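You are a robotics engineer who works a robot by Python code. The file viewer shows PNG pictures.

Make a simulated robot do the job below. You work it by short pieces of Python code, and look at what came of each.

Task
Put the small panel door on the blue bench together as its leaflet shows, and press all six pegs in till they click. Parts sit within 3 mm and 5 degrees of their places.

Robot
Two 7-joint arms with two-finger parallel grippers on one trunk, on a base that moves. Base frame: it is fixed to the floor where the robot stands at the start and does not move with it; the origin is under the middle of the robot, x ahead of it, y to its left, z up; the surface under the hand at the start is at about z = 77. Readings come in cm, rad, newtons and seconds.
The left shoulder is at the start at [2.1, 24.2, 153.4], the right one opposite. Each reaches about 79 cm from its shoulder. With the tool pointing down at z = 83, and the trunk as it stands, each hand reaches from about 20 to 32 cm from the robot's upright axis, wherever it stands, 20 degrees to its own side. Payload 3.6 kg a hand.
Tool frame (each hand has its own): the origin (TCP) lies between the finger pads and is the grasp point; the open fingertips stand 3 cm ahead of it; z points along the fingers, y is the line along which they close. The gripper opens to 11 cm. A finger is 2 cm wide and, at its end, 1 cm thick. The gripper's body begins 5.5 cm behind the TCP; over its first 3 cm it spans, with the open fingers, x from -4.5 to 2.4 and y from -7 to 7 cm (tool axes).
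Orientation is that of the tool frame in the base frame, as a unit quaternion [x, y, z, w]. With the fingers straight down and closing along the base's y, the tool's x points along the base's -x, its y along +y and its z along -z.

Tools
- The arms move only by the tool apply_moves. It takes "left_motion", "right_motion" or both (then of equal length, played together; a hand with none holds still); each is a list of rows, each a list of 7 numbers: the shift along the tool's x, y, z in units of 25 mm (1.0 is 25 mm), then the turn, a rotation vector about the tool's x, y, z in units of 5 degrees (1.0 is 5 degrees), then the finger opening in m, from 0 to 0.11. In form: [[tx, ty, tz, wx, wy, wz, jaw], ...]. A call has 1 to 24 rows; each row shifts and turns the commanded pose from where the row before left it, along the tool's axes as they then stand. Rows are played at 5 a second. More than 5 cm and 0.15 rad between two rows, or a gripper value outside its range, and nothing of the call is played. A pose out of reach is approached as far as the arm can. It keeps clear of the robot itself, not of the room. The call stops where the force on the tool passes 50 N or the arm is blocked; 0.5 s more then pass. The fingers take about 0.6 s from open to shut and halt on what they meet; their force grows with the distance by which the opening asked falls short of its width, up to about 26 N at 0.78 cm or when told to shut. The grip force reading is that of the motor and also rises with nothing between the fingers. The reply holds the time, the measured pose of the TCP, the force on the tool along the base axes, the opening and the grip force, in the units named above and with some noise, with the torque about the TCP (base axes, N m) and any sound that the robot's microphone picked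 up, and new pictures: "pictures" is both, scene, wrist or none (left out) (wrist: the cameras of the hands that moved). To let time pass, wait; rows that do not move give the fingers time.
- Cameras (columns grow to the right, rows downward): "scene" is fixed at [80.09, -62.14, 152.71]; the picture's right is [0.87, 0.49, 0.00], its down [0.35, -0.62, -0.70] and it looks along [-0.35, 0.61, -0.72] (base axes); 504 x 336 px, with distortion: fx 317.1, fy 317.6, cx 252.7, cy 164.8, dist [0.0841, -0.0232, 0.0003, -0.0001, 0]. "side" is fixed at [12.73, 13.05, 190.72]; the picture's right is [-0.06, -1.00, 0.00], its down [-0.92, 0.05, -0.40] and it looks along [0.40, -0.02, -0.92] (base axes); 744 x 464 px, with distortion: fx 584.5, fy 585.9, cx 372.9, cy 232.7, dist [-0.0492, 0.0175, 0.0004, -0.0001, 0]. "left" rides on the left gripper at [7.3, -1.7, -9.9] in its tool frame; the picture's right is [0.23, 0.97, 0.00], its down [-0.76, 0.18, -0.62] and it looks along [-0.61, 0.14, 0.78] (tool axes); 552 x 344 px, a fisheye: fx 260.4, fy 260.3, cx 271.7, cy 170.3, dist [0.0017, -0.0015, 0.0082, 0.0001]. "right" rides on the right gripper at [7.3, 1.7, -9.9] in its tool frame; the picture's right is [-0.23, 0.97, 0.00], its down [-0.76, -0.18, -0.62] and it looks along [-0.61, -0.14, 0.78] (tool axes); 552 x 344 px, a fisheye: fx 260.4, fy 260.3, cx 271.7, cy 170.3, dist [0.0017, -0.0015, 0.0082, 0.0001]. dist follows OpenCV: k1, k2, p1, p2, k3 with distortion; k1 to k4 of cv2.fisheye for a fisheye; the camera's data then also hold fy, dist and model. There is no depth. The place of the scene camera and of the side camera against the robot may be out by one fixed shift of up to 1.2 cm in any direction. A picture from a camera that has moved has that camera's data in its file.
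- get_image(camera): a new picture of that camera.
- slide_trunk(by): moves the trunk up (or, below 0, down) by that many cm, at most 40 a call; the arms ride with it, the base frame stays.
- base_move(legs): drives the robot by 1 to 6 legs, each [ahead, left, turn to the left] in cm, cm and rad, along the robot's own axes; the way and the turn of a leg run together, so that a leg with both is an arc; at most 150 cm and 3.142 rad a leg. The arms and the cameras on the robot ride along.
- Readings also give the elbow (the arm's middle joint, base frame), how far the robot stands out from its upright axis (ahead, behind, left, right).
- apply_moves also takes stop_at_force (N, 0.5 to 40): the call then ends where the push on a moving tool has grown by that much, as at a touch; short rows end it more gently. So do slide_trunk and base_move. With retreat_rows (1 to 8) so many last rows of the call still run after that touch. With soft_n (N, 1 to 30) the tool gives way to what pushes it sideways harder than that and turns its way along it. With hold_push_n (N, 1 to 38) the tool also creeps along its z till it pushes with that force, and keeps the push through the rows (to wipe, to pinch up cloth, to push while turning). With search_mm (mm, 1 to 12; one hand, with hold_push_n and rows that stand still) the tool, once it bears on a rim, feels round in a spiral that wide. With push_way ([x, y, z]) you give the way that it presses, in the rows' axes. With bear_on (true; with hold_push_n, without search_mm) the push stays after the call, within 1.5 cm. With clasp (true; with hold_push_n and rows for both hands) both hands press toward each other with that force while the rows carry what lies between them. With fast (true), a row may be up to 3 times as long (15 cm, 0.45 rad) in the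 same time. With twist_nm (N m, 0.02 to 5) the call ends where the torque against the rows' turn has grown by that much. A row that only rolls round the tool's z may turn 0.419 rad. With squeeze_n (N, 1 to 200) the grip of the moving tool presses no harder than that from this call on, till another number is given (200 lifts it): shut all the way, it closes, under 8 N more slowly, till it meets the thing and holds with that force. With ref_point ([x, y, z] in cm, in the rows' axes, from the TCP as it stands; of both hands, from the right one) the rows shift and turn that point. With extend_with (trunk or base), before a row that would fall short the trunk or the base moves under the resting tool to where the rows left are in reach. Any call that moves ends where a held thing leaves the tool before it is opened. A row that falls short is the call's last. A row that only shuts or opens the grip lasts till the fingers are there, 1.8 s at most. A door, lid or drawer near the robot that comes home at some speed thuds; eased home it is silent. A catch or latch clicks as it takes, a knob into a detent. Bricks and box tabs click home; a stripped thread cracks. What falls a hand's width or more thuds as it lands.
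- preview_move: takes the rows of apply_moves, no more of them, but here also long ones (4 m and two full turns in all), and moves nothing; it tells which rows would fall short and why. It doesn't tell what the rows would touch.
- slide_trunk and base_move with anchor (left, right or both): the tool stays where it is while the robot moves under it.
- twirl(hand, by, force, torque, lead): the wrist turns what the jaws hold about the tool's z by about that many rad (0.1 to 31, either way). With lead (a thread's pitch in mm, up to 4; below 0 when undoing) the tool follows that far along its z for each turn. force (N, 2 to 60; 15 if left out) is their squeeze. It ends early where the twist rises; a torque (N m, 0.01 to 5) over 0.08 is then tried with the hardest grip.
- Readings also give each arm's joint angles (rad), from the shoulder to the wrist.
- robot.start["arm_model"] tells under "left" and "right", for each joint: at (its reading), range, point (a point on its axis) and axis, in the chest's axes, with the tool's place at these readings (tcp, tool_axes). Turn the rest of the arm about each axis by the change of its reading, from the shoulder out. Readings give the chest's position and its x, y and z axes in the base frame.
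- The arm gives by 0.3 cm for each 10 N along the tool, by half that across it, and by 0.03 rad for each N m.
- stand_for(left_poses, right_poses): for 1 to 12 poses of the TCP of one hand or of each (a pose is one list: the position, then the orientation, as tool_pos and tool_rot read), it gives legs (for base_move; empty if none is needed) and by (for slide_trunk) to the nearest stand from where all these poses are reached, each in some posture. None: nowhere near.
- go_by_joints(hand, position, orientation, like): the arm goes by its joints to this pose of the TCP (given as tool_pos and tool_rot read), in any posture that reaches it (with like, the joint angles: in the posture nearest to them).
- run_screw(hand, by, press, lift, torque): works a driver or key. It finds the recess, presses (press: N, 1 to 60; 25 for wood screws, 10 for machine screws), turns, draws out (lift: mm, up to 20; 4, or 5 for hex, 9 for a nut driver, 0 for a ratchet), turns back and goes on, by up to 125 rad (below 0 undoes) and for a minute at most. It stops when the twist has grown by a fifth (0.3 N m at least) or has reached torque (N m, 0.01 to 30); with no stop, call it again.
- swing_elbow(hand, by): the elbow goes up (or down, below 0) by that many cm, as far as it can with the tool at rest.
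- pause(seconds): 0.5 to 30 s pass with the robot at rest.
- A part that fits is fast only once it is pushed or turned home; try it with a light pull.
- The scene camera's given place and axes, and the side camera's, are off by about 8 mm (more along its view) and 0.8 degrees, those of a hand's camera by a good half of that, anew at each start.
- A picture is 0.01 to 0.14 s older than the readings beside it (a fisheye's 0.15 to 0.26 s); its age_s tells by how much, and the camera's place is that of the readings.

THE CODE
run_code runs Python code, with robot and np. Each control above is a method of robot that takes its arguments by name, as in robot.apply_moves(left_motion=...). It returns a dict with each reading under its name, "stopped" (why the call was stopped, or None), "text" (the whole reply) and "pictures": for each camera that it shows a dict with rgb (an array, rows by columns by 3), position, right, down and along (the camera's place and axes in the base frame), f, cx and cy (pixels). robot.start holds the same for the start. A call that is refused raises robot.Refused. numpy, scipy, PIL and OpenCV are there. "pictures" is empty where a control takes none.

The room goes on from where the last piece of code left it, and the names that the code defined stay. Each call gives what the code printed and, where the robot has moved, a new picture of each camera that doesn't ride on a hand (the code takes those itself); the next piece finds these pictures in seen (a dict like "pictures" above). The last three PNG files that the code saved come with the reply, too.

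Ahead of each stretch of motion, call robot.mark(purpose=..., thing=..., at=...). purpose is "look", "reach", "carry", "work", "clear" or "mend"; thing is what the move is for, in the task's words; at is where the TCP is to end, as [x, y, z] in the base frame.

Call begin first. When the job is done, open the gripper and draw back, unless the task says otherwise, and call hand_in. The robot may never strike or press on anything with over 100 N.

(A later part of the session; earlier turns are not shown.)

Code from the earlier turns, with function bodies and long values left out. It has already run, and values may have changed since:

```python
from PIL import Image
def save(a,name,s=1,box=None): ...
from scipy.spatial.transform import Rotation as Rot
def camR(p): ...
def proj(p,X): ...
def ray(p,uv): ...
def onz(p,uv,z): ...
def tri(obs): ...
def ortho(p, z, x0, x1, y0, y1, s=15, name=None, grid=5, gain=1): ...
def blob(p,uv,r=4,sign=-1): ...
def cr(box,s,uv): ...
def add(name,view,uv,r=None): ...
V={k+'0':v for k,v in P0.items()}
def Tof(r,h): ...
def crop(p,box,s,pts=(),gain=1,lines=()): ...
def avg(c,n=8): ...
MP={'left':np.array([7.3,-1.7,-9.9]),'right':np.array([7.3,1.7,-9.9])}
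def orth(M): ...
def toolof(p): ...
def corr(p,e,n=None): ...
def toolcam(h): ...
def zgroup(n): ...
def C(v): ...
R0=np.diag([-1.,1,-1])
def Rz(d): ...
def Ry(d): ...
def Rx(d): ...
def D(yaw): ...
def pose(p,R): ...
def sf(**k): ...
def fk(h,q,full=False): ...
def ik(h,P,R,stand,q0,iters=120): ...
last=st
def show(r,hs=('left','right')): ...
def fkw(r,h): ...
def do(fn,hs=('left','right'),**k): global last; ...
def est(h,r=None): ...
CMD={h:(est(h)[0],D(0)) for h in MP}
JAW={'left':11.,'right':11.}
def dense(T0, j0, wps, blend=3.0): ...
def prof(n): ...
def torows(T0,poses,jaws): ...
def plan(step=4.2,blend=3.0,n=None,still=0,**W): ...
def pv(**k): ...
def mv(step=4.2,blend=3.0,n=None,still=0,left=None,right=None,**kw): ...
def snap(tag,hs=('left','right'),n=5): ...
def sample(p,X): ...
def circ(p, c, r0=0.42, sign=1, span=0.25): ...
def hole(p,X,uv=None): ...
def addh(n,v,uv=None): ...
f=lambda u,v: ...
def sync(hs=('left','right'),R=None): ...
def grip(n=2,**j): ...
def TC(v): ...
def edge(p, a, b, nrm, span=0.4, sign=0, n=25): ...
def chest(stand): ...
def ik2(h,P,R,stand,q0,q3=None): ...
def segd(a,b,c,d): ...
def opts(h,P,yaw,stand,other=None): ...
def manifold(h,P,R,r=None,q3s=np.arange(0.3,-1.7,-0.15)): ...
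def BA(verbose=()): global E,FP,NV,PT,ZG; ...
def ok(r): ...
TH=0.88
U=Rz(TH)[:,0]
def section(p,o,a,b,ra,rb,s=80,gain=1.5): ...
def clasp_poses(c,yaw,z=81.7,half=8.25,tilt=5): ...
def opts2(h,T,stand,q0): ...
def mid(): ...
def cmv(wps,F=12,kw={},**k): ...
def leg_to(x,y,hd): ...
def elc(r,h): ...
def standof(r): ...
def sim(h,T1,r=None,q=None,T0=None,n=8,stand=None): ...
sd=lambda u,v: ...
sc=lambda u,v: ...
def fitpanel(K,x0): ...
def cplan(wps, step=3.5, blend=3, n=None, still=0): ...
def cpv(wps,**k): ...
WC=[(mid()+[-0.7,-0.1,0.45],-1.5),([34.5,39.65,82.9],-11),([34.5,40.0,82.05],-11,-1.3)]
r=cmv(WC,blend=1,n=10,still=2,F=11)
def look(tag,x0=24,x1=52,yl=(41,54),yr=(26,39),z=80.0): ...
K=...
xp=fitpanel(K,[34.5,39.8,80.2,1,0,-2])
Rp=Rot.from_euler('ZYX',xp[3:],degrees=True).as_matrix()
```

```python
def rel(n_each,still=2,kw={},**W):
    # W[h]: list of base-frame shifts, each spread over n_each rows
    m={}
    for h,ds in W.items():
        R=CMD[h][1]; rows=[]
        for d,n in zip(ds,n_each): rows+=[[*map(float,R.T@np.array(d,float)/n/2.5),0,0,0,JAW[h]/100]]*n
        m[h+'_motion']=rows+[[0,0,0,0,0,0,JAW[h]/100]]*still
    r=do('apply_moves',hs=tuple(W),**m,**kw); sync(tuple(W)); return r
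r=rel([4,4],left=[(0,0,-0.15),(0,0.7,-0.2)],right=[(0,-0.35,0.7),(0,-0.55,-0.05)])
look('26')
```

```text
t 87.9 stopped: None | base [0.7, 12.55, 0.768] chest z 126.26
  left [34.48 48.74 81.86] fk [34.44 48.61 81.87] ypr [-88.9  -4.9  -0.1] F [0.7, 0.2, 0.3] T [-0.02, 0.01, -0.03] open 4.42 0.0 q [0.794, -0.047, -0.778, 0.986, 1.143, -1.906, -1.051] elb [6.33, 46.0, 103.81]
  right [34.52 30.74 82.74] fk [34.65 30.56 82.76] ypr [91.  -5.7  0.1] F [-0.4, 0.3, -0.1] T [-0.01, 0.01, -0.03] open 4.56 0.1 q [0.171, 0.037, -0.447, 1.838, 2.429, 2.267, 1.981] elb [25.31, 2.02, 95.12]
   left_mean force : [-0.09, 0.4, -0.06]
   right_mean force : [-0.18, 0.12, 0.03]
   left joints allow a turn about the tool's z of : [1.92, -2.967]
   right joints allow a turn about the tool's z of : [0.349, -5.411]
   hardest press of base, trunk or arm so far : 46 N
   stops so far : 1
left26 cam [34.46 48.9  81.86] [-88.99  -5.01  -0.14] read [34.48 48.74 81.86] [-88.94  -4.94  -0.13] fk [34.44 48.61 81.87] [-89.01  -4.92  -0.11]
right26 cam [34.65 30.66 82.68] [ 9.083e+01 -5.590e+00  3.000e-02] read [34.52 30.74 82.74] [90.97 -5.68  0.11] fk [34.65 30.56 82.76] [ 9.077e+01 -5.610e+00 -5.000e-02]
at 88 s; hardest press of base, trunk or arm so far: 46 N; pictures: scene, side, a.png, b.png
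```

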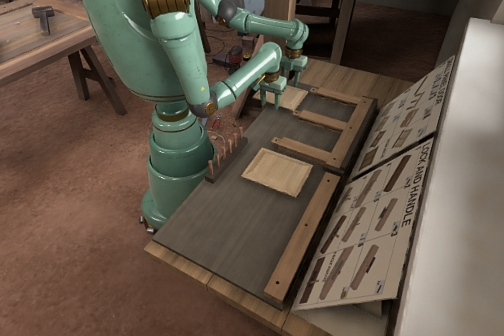

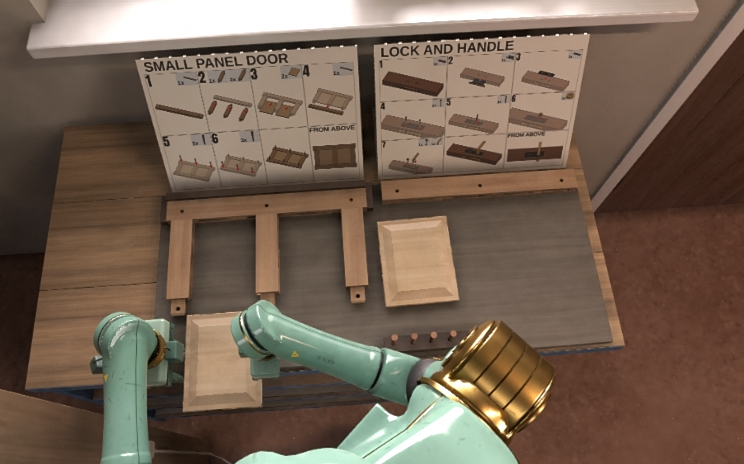

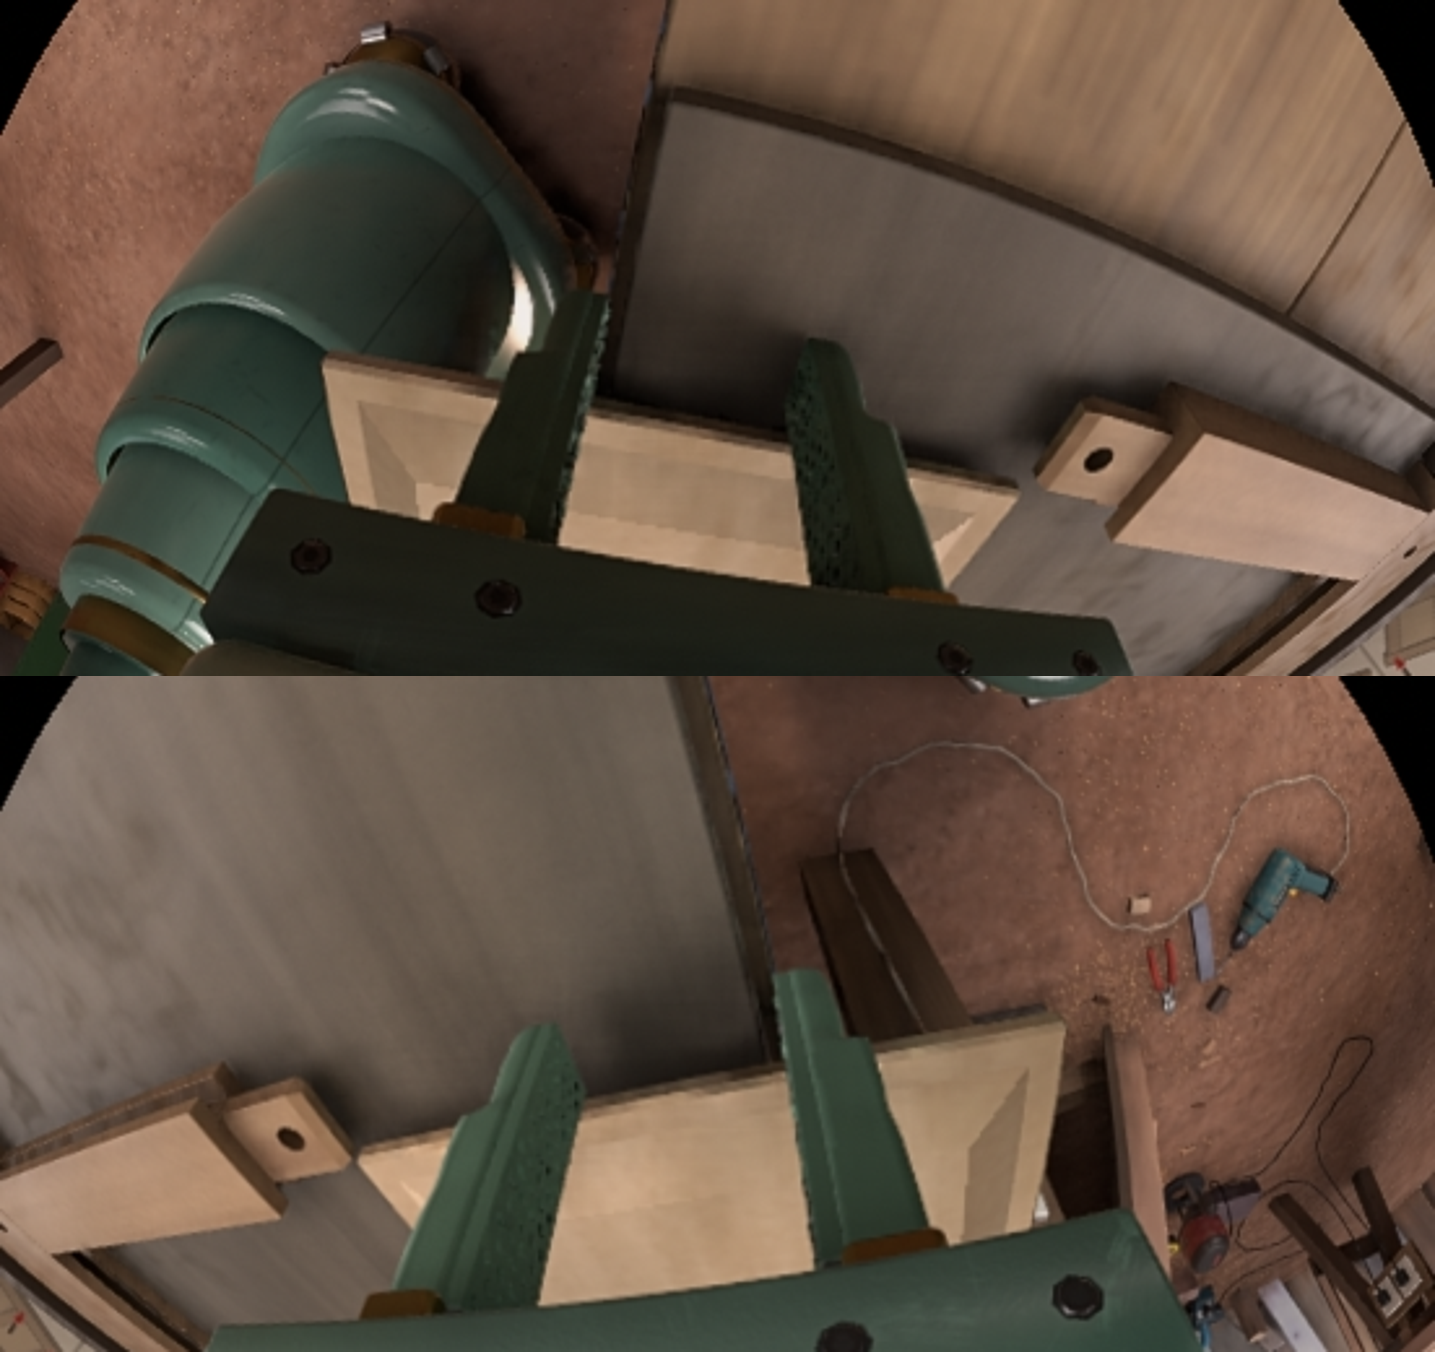

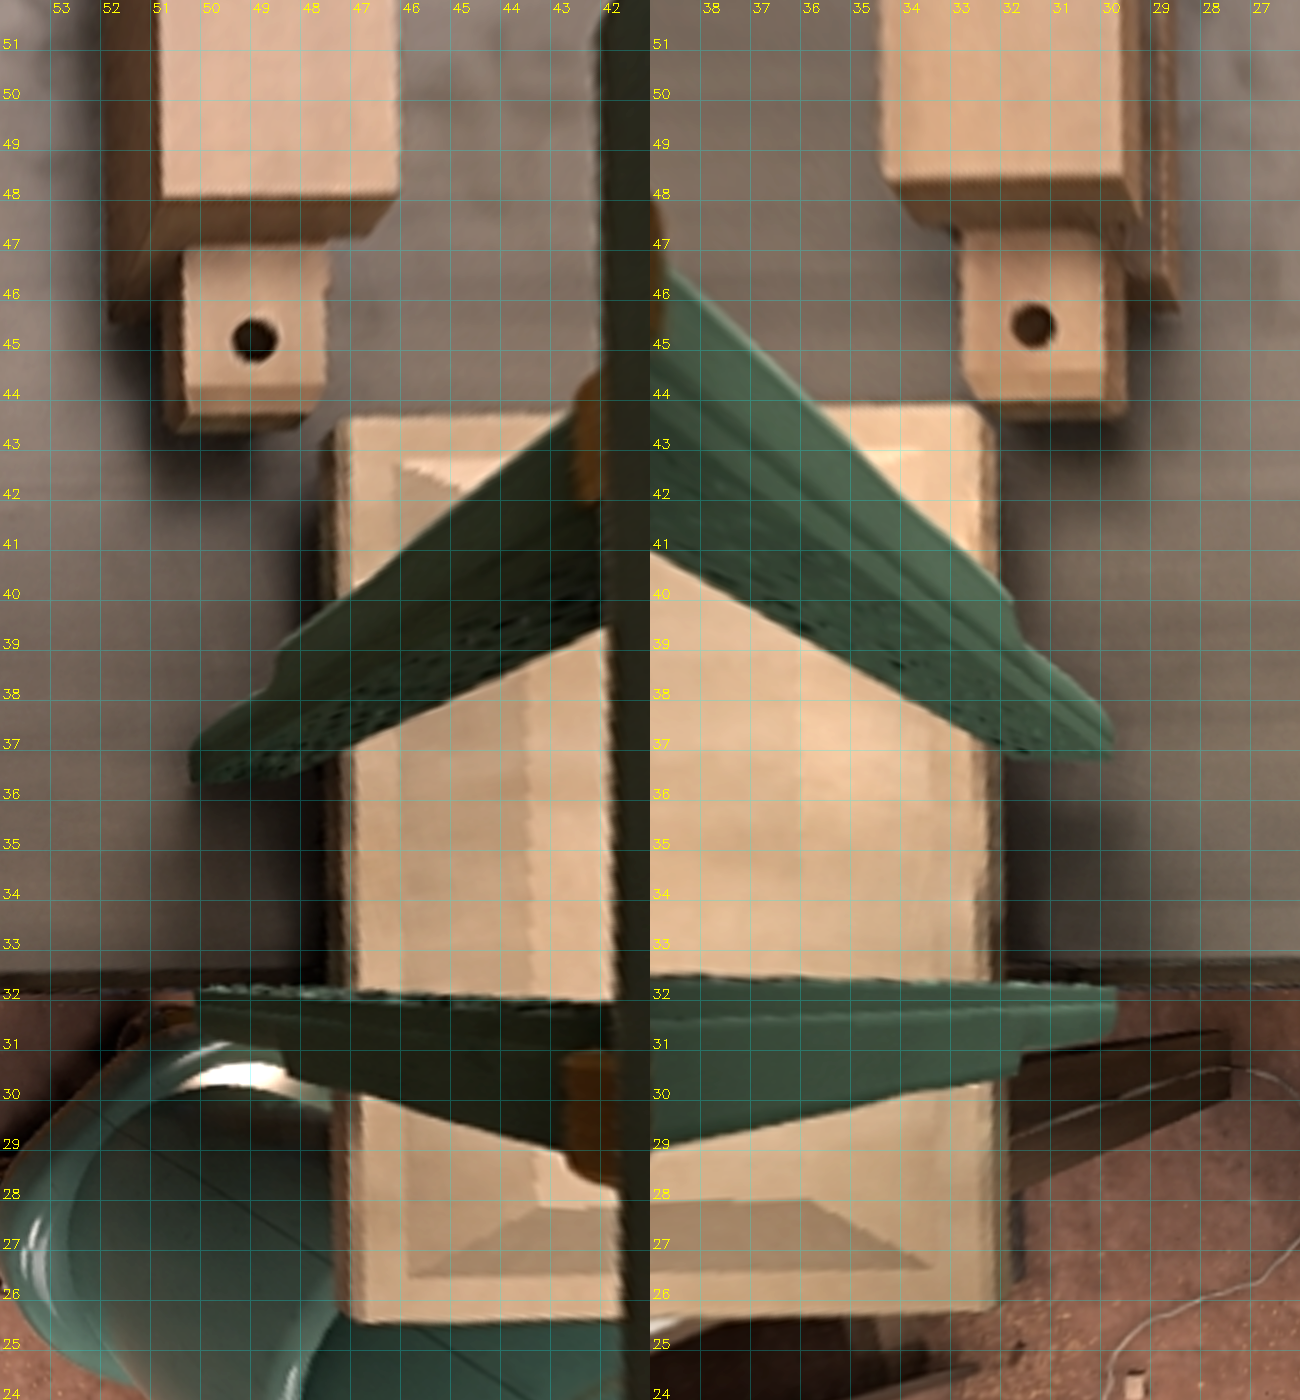

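```python
r=rel([3],still=0,right=[(0,0.05,-0.85)],kw=dict(stop_at_force=5))
if ok(r):
    r=cmv([([34.5,39.99,mid()[2]],0)],n=2,still=4,F=6)
look('27',36,52)
for n,v in [('hL','left27'),('hM','right27')]: print(n,v,onz(C(v),hole(C(v),PT[n])[0],ZG[1]).round(2))
```

```text
t 89.0 stopped: None | base [0.7, 12.55, 0.768] chest z 126.26
  right [34.71 30.84 81.89] fk [34.59 30.66 81.97] ypr [91.  -5.7  0.1] F [-0.3, 0.0, -0.5] T [0.02, -0.03, 0.01] open 4.56 0.0 q [0.161, 0.021, -0.435, 1.813, 2.436, 2.227, 1.984] elb [24.61, 2.3, 95.28]
   right joints allow a turn about the tool's z of : [0.349, -5.411]
   hardest press of base, trunk or arm so far : 46 N
   stops so far : 1
t 90.4 stopped: None | base [0.7, 12.55, 0.768] chest z 126.26
  left [34.31 48.67 81.84] fk [34.38 48.48 81.93] ypr [-88.9  -4.6  -0.1] F [-0.2, 5.2, 0.5] T [0.11, 0.03, -0.01] open 4.43 0.1 q [0.789, -0.045, -0.782, 1.0, 1.14, -1.913, -1.04] elb [5.97, 45.85, 103.76]
  right [34.58 31.55 81.88] fk [34.53 31.46 81.88] ypr [90.9 -4.9  0.2] F [-0.8, -7.0, 0.0] T [-0.13, 0.02, 0.09] open 4.56 0.0 q [0.183, 0.002, -0.44, 1.778, 2.424, 2.231, 1.984] elb [24.53, 3.39, 95.47]
   left_mean force : [0.38, 2.55, 0.38]
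   right_mean force : [-0.19, -4.0, 0.43]
   left joints allow a turn about the tool's z of : [1.92, -2.793]
   right joints allow a turn about the tool's z of : [0.349, -5.411]
   hardest press of base, trunk or arm so far : 46 N
   stops so far : 1
mid [34.46 40.08 81.88] wanted [34.5  39.99 81.88] span 17.12 yaw 0.71 dz 0.05
left27 cam [34.39 48.77 81.95] [-88.92  -4.51  -0.14] read [34.31 48.67 81.84] [-88.94  -4.62  -0.12] fk [34.38 48.48 81.93] [-89.05  -4.53  -0.1 ]
right27 cam [34.6  31.55 81.82] [90.96 -4.99  0.11] read [34.58 31.55 81.88] [90.88 -4.95  0.21] fk [34.53 31.46 81.88] [90.96 -5.01  0.13]
hL left27 [45.15 49.03 80.01]
hM right27 [45.46 31.41 80.01]
at 90 s; hardest press of base, trunk or arm so far: 46 N; pictures: scene, side, a.png, b.png
```

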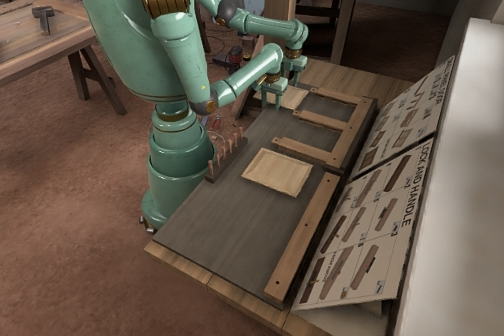

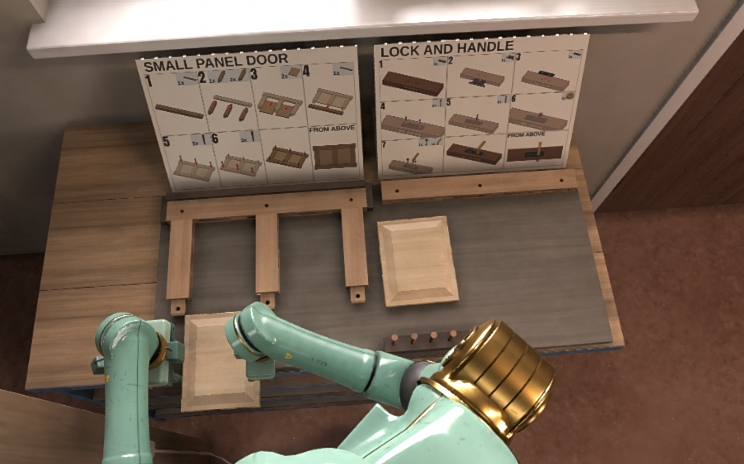

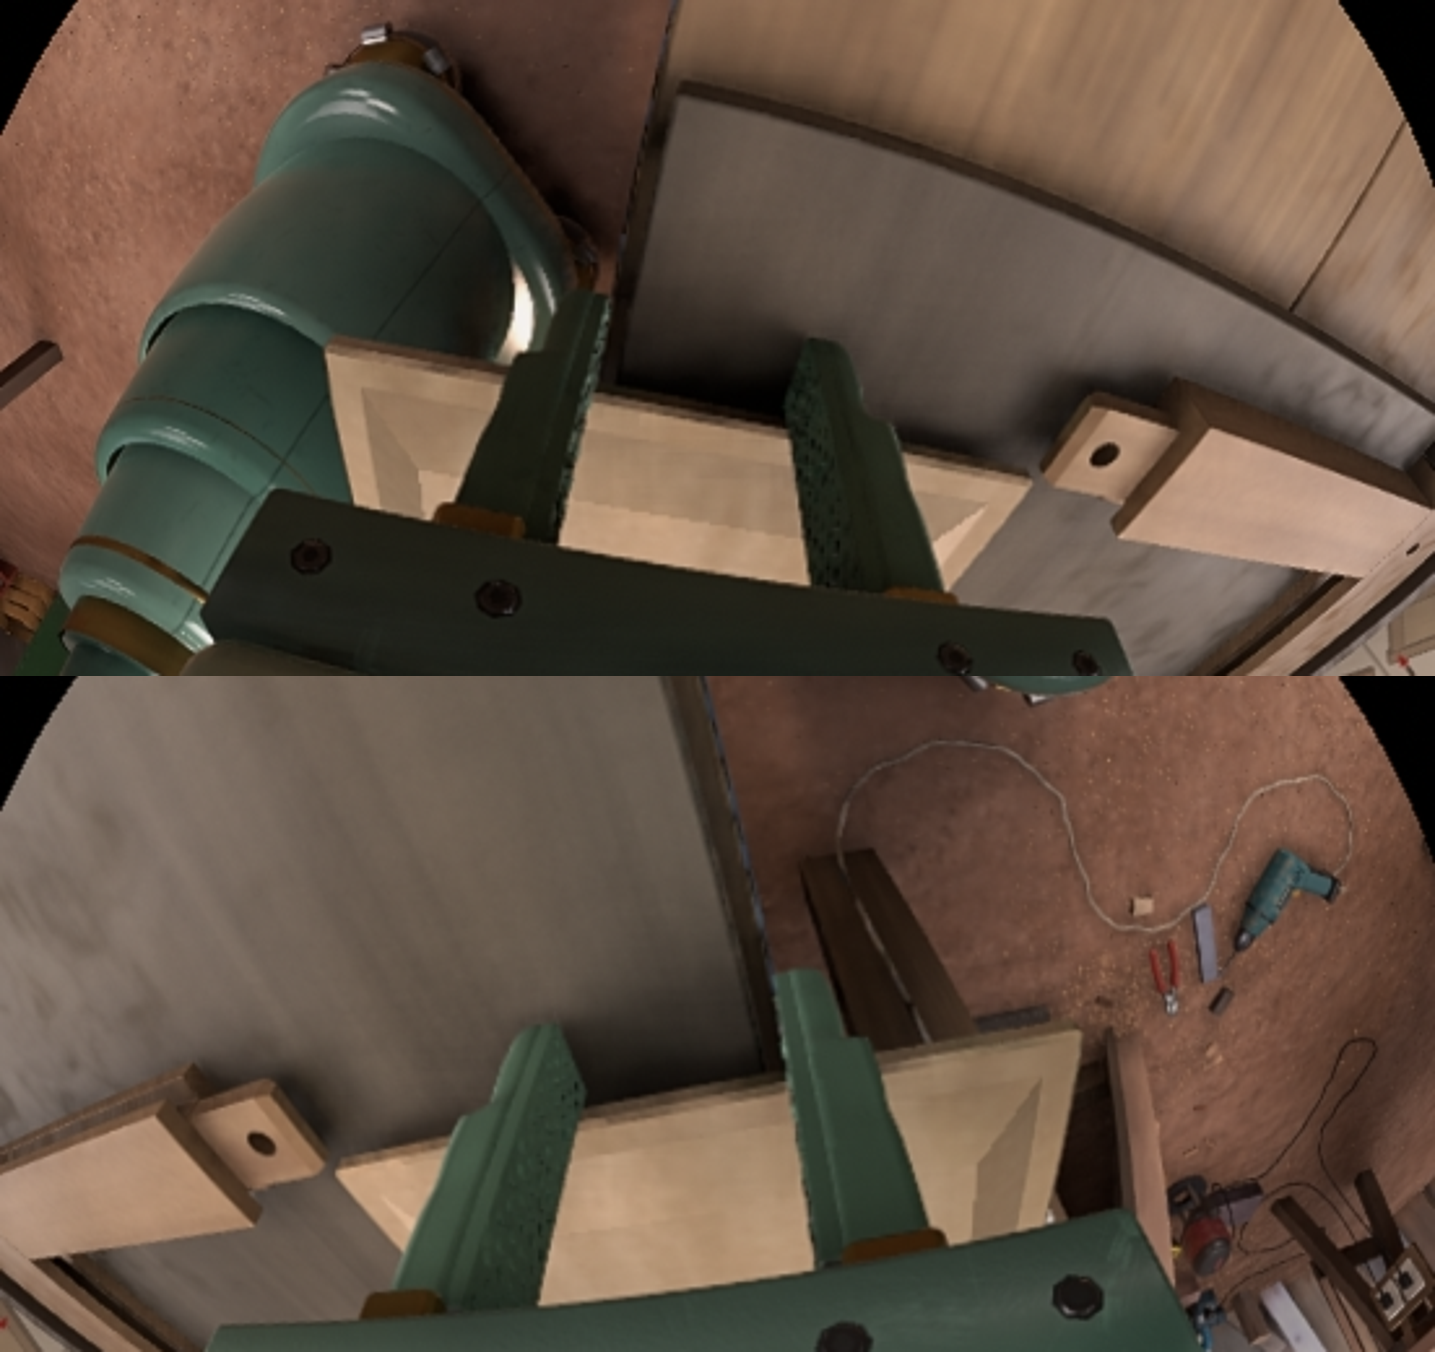

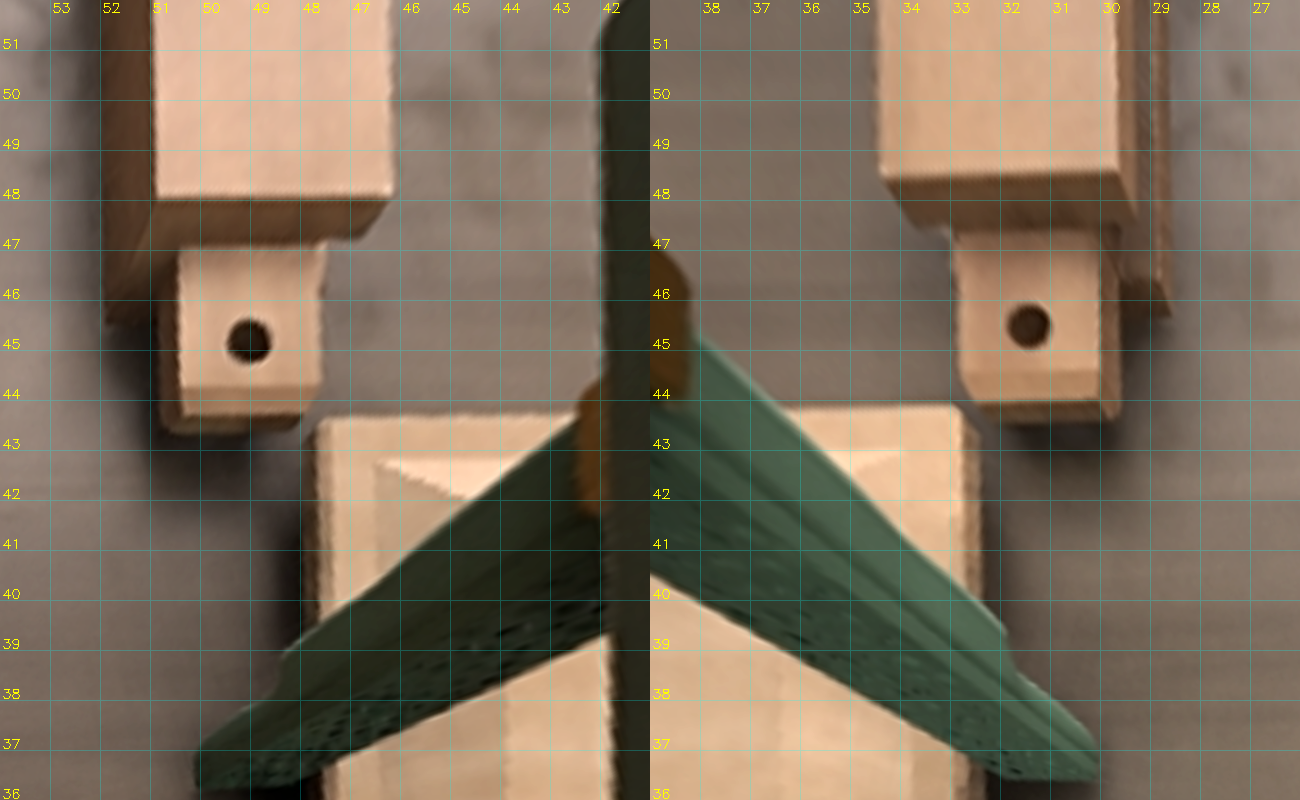

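```python
WC=[(mid()+5.6*U,0)]
if cpv(WC):
    robot.mark(purpose='work',thing='first panel into the grooves',at=[40,48.7,81.9])
    r=cmv(WC,n=12,still=2,F=6,kw=dict(stop_at_force=10))
    look('28',28,54)
    for n,v in [('hL','left28'),('hM','right28')]: print(n,v,onz(C(v),hole(C(v),PT[n])[0],ZG[1]).round(2))
```

```text
2 every row is in reach
left [ 1.13 -0.36 -0.79  0.14  1.06 -1.45 -1.43] 0.32 [ 14.2  42.5 112.5] [ 28.5  12.1 -11.4]
   body margin 0.04
right [ 0.27  0.04 -0.33  1.68  2.52  2.18  1.91] 0.01 [27.4  4.3 95.9] [ 12.9 -24.5 -29.3]
   body margin 0.16
at 90 s; hardest press of base, trunk or arm so far: 46 N; pictures: scene, side
```

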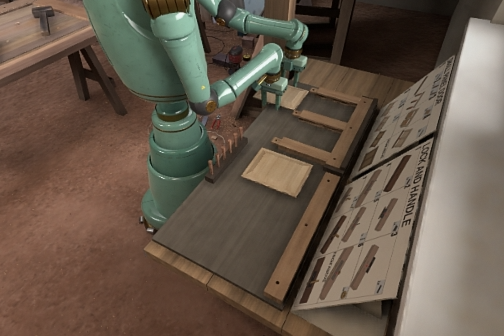

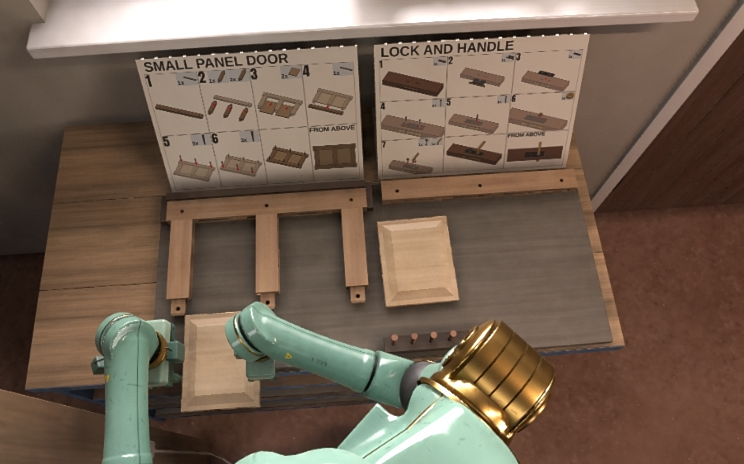

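```python
WC=[(mid()+4.3*U,0)]
if cpv(WC):
    robot.mark(purpose='work',thing='first panel into the grooves',at=[38.7,48.7,81.9])
    r=cmv(WC,n=10,still=2,F=6,kw=dict(stop_at_force=10))
    look('28',28,54)
    for n,v in [('hL','left28'),('hM','right28')]: print(n,v,onz(C(v),hole(C(v),PT[n])[0],ZG[1]).round(2))
```

```text
2 every row is in reach
left [ 0.99 -0.23 -0.8   0.52  1.08 -1.66 -1.25] 0.01 [ 11.7  44.  109.2] [ 28.   15.  -14.7]
   body margin 0.13
right [ 0.25  0.03 -0.35  1.71  2.5   2.19  1.93] 0.01 [26.7  4.  95.7] [ 12.2 -24.2 -29.6]
   body margin 0.14
t 93.0 stopped: None | base [0.7, 12.55, 0.768] chest z 126.25
  left [38.51 48.7  81.8 ] fk [38.55 48.55 81.86] ypr [-89.1  -4.5  -0.4] F [-0.1, 6.0, -0.6] T [0.13, 0.04, 0.05] open 4.45 0.4 q [0.958, -0.202, -0.798, 0.599, 1.077, -1.7, -1.21] elb [11.36, 44.13, 108.11]
  right [38.81 31.61 81.78] fk [38.82 31.56 81.92] ypr [90.9 -5.1  0.2] F [-1.4, -5.4, -0.3] T [-0.14, -0.01, 0.13] open 4.61 1.0 q [0.25, 0.021, -0.358, 1.705, 2.478, 2.211, 1.918] elb [26.6, 4.26, 95.87]
   left_mean force : [0.07, 5.52, -1.03]
   right_mean force : [-1.24, -5.13, 0.61]
   left joints allow a turn about the tool's z of : [1.745, -4.363]
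   right joints allow a turn about the tool's z of : [0.349, -5.236]
   hardest press of base, trunk or arm so far : 46 N
   stops so far : 1
mid [38.66 40.17 81.85] wanted [38.76 40.14 81.88] span 17.09 yaw 1.07 dz 0.02
left28 cam [38.43 48.89 81.91] [-88.97  -4.45  -0.2 ] read [38.51 48.7  81.8 ] [-89.09  -4.54  -0.36] fk [38.55 48.55 81.86] [-89.02  -4.48  -0.22]
right28 cam [38.81 31.7  81.81] [91.05 -5.04  0.27] read [38.81 31.61 81.78] [90.88 -5.11  0.2 ] fk [38.82 31.56 81.92] [91.04 -5.05  0.11]
hL left28 [45.17 48.99 80.01]
hM right28 [45.46 31.32 80.01]
at 93 s; hardest press of base, trunk or arm so far: 46 N; pictures: scene, side, a.png, b.png
```

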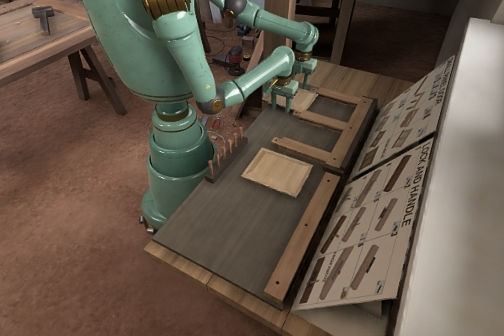

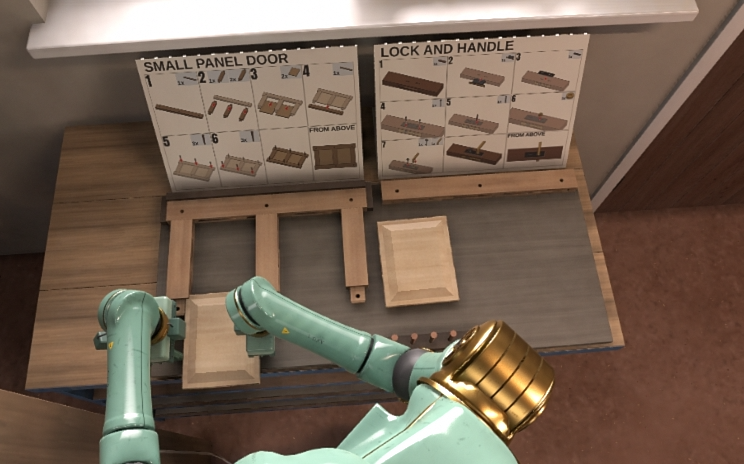

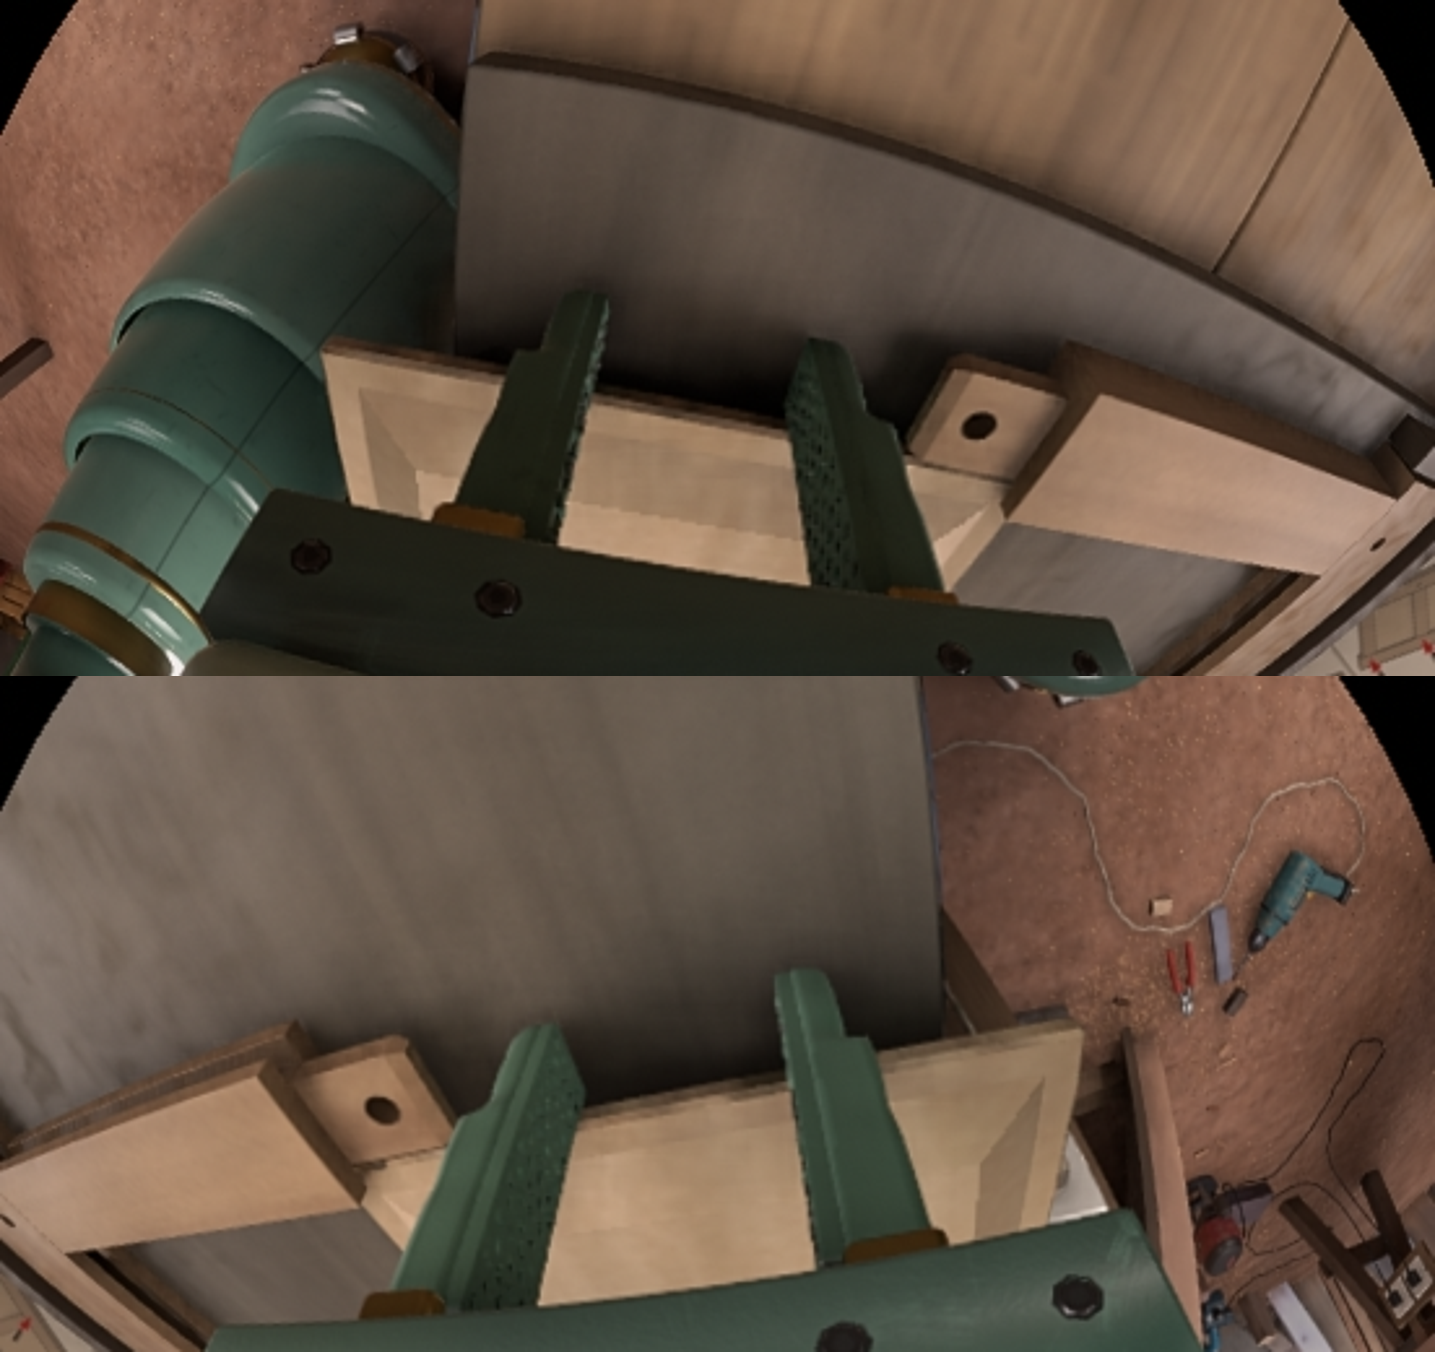

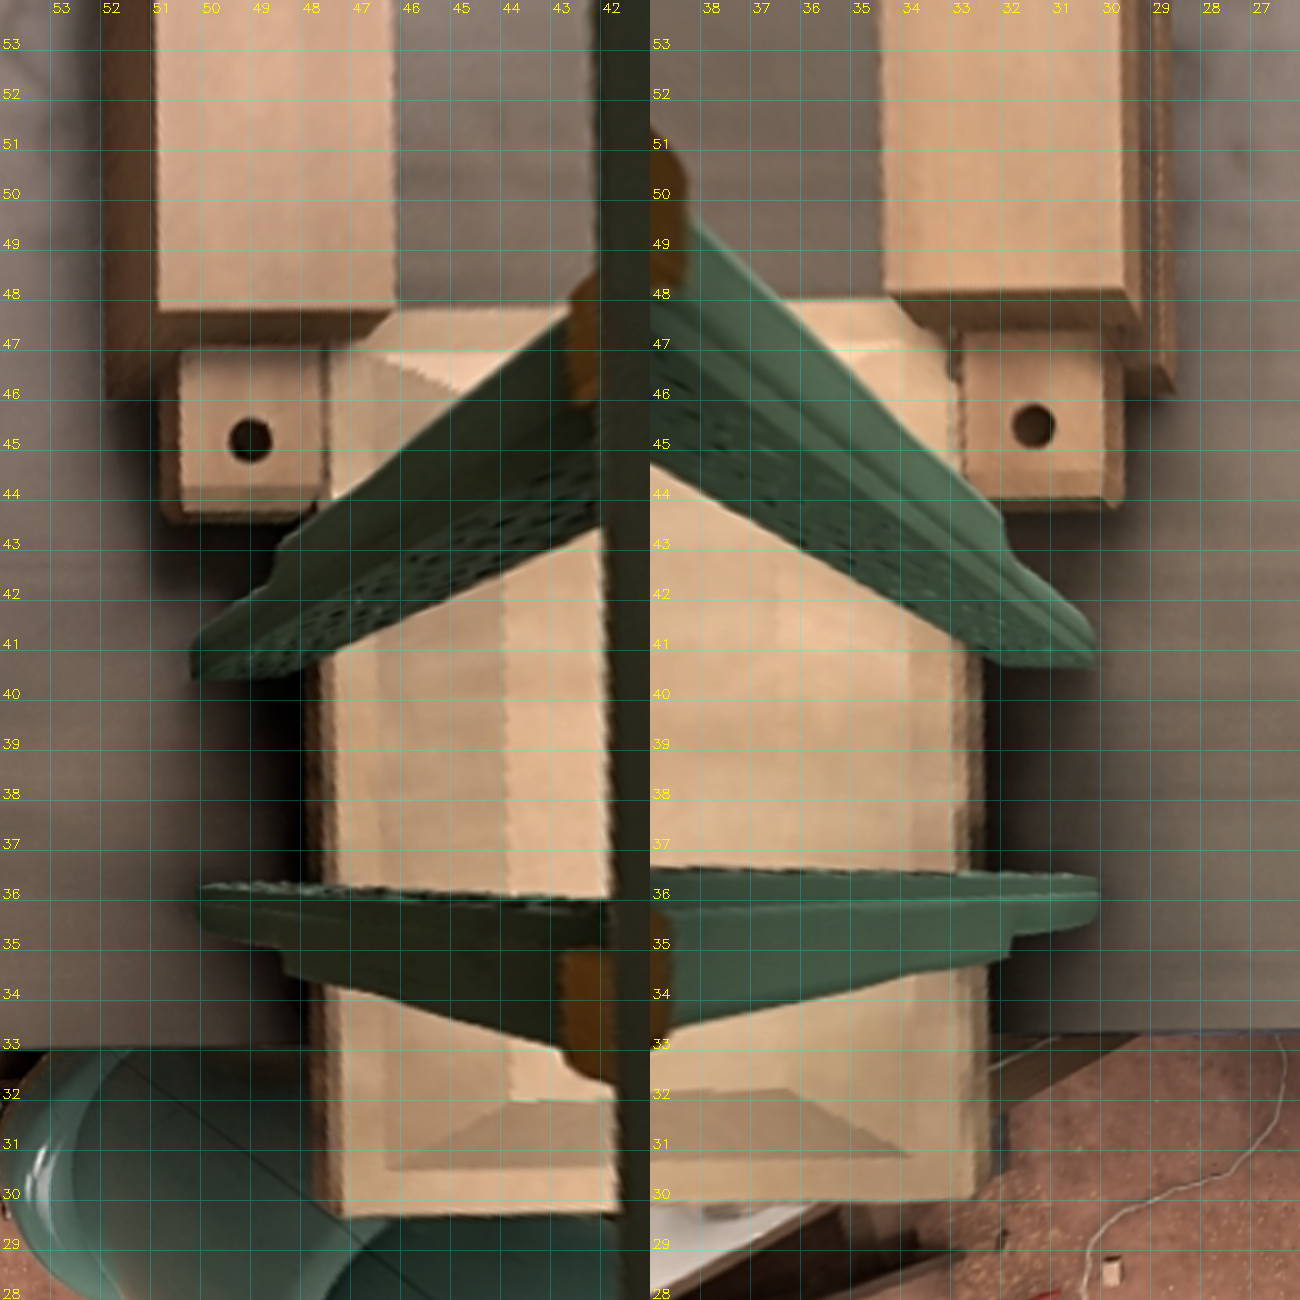

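```python
def ride(T,s0,s1):
    Rr=Rz(s1[2]-s0[2]); return (Rr@(T[0]-[s0[0],s0[1],0])+[s1[0],s1[1],0],Rr@T[1])
S0=standof(last); S1=(1,4,0,S0[3])
cp=clasp_poses((52.76,1.0),2.3,z=81.85,half=8.3+0.5)
TR=ride((cp['right'][0]+[0,-1.5,4],cp['right'][1]),S1,S0); print(TR[0])
PB=np.array([27.8,40.0,81.85]); RPUSH=Rz(TH)@Ry(-3)@R0
pl=CMD['left'][0]; pr=CMD['right'][0]
WL=[(pl+[0,1.2,0.2],),(pl+[-4,1.0,3.8],),(PB+[0,0,3.2],RPUSH,6.5),(PB,)]
WR=[(pr+[0,-1.2,0.2],),(pr+[0,-1.5,4],),TR]
pv(left=WL,right=WR,blend=1.2)
q=sim('left',(PB,RPUSH)); qr=sim('right',TR)
for a in np.linspace(0,1,9)[1:]:
    q,e,(sh,el,wr),ec=ik2('left',PB,RPUSH,np.array(S0)+a*(np.array(S1)-S0),q); print(q.round(2),round(e,2),el.round(0),ec.round(0))
sim('left',(PB+18*U,RPUSH),q=q,T0=(PB,RPUSH),stand=S1);
```

```text
[47.56456531 39.05281353 85.85      ]
rows 16
every row is in reach
left [ 0.33 -0.13 -0.61  1.54  0.81 -2.19  0.65] 0.0 [-1.6 36.  96.8] [ 14.   18.4 -28.3]
right [ 0.71  0.09 -0.46  1.22  2.82  2.13  1.21] 0.0 [ 36.7  11.7 102.3] [ 24.2 -25.6 -22. ]
[ 0.28 -0.07 -0.52  1.63  0.84 -2.23  0.68] 0.0 [-1. 36. 96.] [ 13.  21. -29.]
[ 0.23 -0.01 -0.43  1.72  0.88 -2.26  0.7 ] 0.0 [-1. 36. 96.] [ 12.  23. -30.]
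[ 0.17  0.05 -0.34  1.8   0.92 -2.28  0.72] 0.0 [-1. 36. 95.] [ 10.  25. -30.]
[ 0.11  0.11 -0.24  1.88  0.96 -2.29  0.74] 0.0 [-1. 37. 95.] [  8.  27. -31.]
[ 0.03  0.17 -0.13  1.95  1.   -2.29  0.75] 0.0 [-1. 37. 95.] [  6.  29. -31.]
[-0.06  0.23 -0.02  2.01  1.05 -2.26  0.76] 0.0 [-2. 37. 96.] [  3.  31. -31.]
[-0.16  0.27  0.09  2.07  1.08 -2.21  0.75] 0.0 [-2. 38. 96.] [ -0.  33. -30.]
[-0.28  0.31  0.22  2.11  1.11 -2.14  0.73] 0.0 [-2. 38. 98.] [ -3.  34. -29.]
left [ 0.33  0.32  0.02  1.5   1.04 -2.11  0.69] 0.0 [16.1 38.1 98.1] [ 14.4  34.1 -27. ]
at 93 s; hardest press of base, trunk or arm so far: 46 N; pictures: scene, side
```

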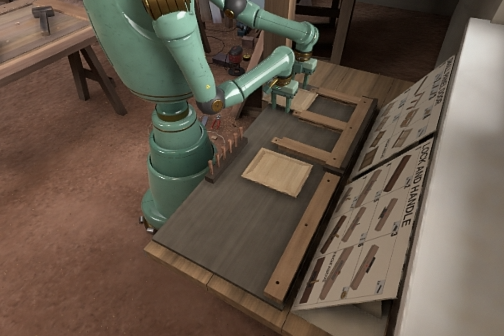

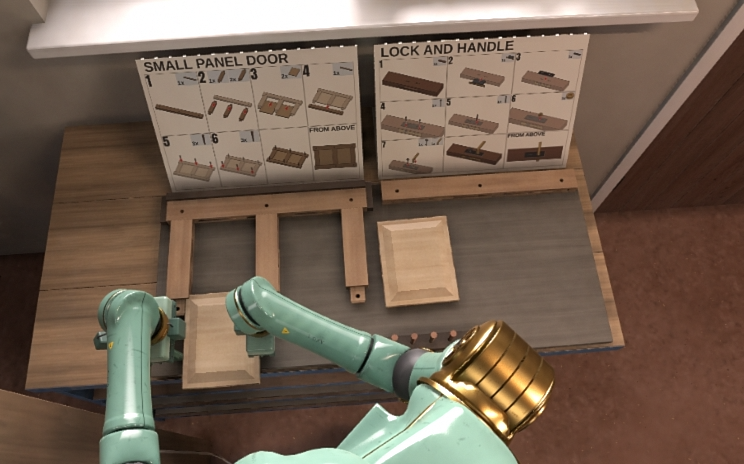

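```python
robot.mark(purpose='clear',thing='first panel',at=[36,49.7,85.6])
r=mv(left=[(pl+[0,1.2,0.2],),(pl+[-2.5,1.0,3.8],)],right=[(pr+[0,-1.2,0.2],),(pr+[0.5,-1.3,3.8],),(pr+[5,0.5,4.2],)],blend=1.0,n=7)
if ok(r):
    robot.mark(purpose='reach',thing='first panel',at=[float(x) for x in PB])
    r=do('base_move',legs=[leg_to(1,4,0)],anchor='left'); sync()
if ok(r):
    WL=[(PB+[0,0,3.4],RPUSH,6.5),(PB,)]; WR=[(cp['right'][0]+[0,-1.5,4],cp['right'][1])]
    pv(left=WL,right=WR,blend=1.5); sim('left',(PB,RPUSH))
```

```text
t 95.0 stopped: None | base [0.7, 12.55, 0.768] chest z 126.22
  left [35.96 49.32 85.56] fk [36.06 49.28 85.68] ypr [-89.   -4.9   0.1] F [-0.5, 0.2, 0.1] T [0.02, 0.0, 0.0] open 4.47 0.0 q [0.853, -0.073, -0.737, 0.998, 1.197, -2.021, -0.993] elb [7.38, 46.1, 105.29]
  right [43.78 32.4  86.02] fk [43.84 32.19 86.  ] ypr [91.  -5.4  0.3] F [-0.2, -0.3, -0.7] T [0.01, -0.02, 0.01] open 4.58 0.0 q [0.396, 0.094, -0.332, 1.681, 2.503, 2.358, 1.82] elb [31.61, 5.33, 97.26]
   left joints allow a turn about the tool's z of : [1.92, -3.142]
   right joints allow a turn about the tool's z of : [1.047, -5.061]
   hardest press of base, trunk or arm so far : 46 N
   stops so far : 1
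    left cmd [36.   49.72 85.66] read-cmd [-0.04 -0.4  -0.1 ]
    right cmd [43.82 32.12 86.04] read-cmd [-0.04  0.28 -0.02]
t 101.8 stopped: None | base [1.03, 4.01, -0.018] chest z 126.36
  left [36.74 48.83 85.57] fk [36.73 48.77 85.74] ypr [-90.4  -4.9   0.2] F [0.2, -1.1, 0.3] T [-0.02, 0.02, -0.03] open 4.47 0.0 q [-0.023, 0.867, 0.033, 1.74, 1.574, -1.927, -0.826] elb [7.62, 51.67, 105.82]
  right [ 45.57 -12.25  85.96] fk [ 45.45 -12.4   86.09] ypr [45.9 -5.5  0. ] F [0.3, -0.2, -0.1] T [0.02, -0.01, 0.0] open 4.58 0.0 q [0.394, 0.094, -0.33, 1.681, 2.503, 2.356, 1.82] elb [17.66, -22.65, 97.19]
   hardest press of base, trunk or arm so far : 46 N
   stops so far : 1
rows 15
every row is in reach
left [-0.35  0.57  0.09  2.11  1.17 -1.94  0.88] 0.0 [ -1.6  45.3 101.3] [ -4.3  41.2 -25.5]
at 102 s; hardest press of base, trunk or arm so far: 46 N; pictures: scene, side
```

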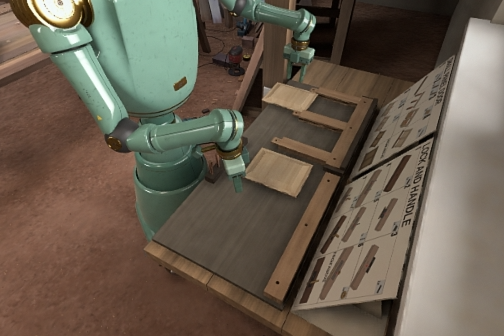

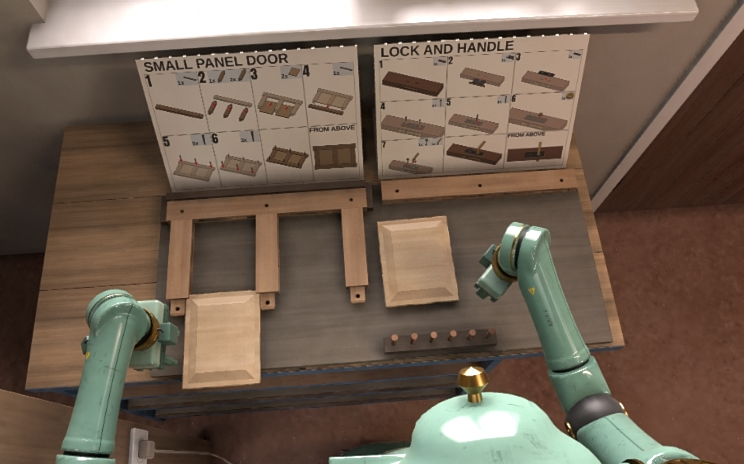

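```python
r=mv(left=WL,right=WR,blend=1.5)
snap('29'); V['side29']=avg('side')
Image.fromarray(np.vstack([crop(V[h+'29'],(0,0,552,260),2.6) for h in MP])).save('a.png')
ortho(C('left29'),79.9,24,52,28,52,45,'b.png',grid=1,gain=1.2)
ortho(C('side29'),80.0,26,72,-14,54,22,'c.png',grid=2,gain=1.2);
```

```text
t 105.3 stopped: None | base [1.03, 4.01, -0.018] chest z 126.39
  left [27.86 40.14 82.05] fk [27.72 39.97 82.02] ypr [ 0.8 -3.1  0.1] F [0.4, -0.3, -0.2] T [0.0, 0.01, 0.02] open 6.43 0.0 q [-0.365, 0.628, 0.061, 2.122, 1.18, -1.894, 0.911] elb [-1.33, 46.62, 102.22]
  right [53.1  -9.37 85.72] fk [53.02 -9.5  85.94] ypr [92.5 -5.2  0. ] F [0.1, -0.1, 0.0] T [0.03, -0.03, 0.0] open 4.58 0.1 q [0.654, -0.105, -0.188, 1.208, 2.468, 2.206, 0.965] elb [24.85, -16.8, 101.51]
   left joints allow a turn about the tool's z of : [4.189, -2.443]
   right joints allow a turn about the tool's z of : [1.222, -4.189]
   hardest press of base, trunk or arm so far : 46 N
   stops so far : 1
    left cmd [27.8  40.   81.85] read-cmd [0.06 0.14 0.2 ]
    right cmd [53.12 -9.49 85.85] read-cmd [-0.02  0.12 -0.13]
left29 cam [27.91 40.18 81.94] [ 0.93 -2.91  0.06] read [27.86 40.14 82.05] [ 0.8  -3.09  0.09] fk [27.72 39.97 82.02] [ 0.93 -2.91 -0.02]
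right29 cam [53.04 -9.56 85.76] [ 9.251e+01 -5.300e+00 -6.000e-02] read [53.1  -9.37 85.72] [ 9.251e+01 -5.190e+00  5.000e-02] fk [53.02 -9.5  85.94] [ 9.248e+01 -5.300e+00 -3.000e-02]
at 105 s; hardest press of base, trunk or arm so far: 46 N; pictures: scene, side, a.png, b.png, c.png
```

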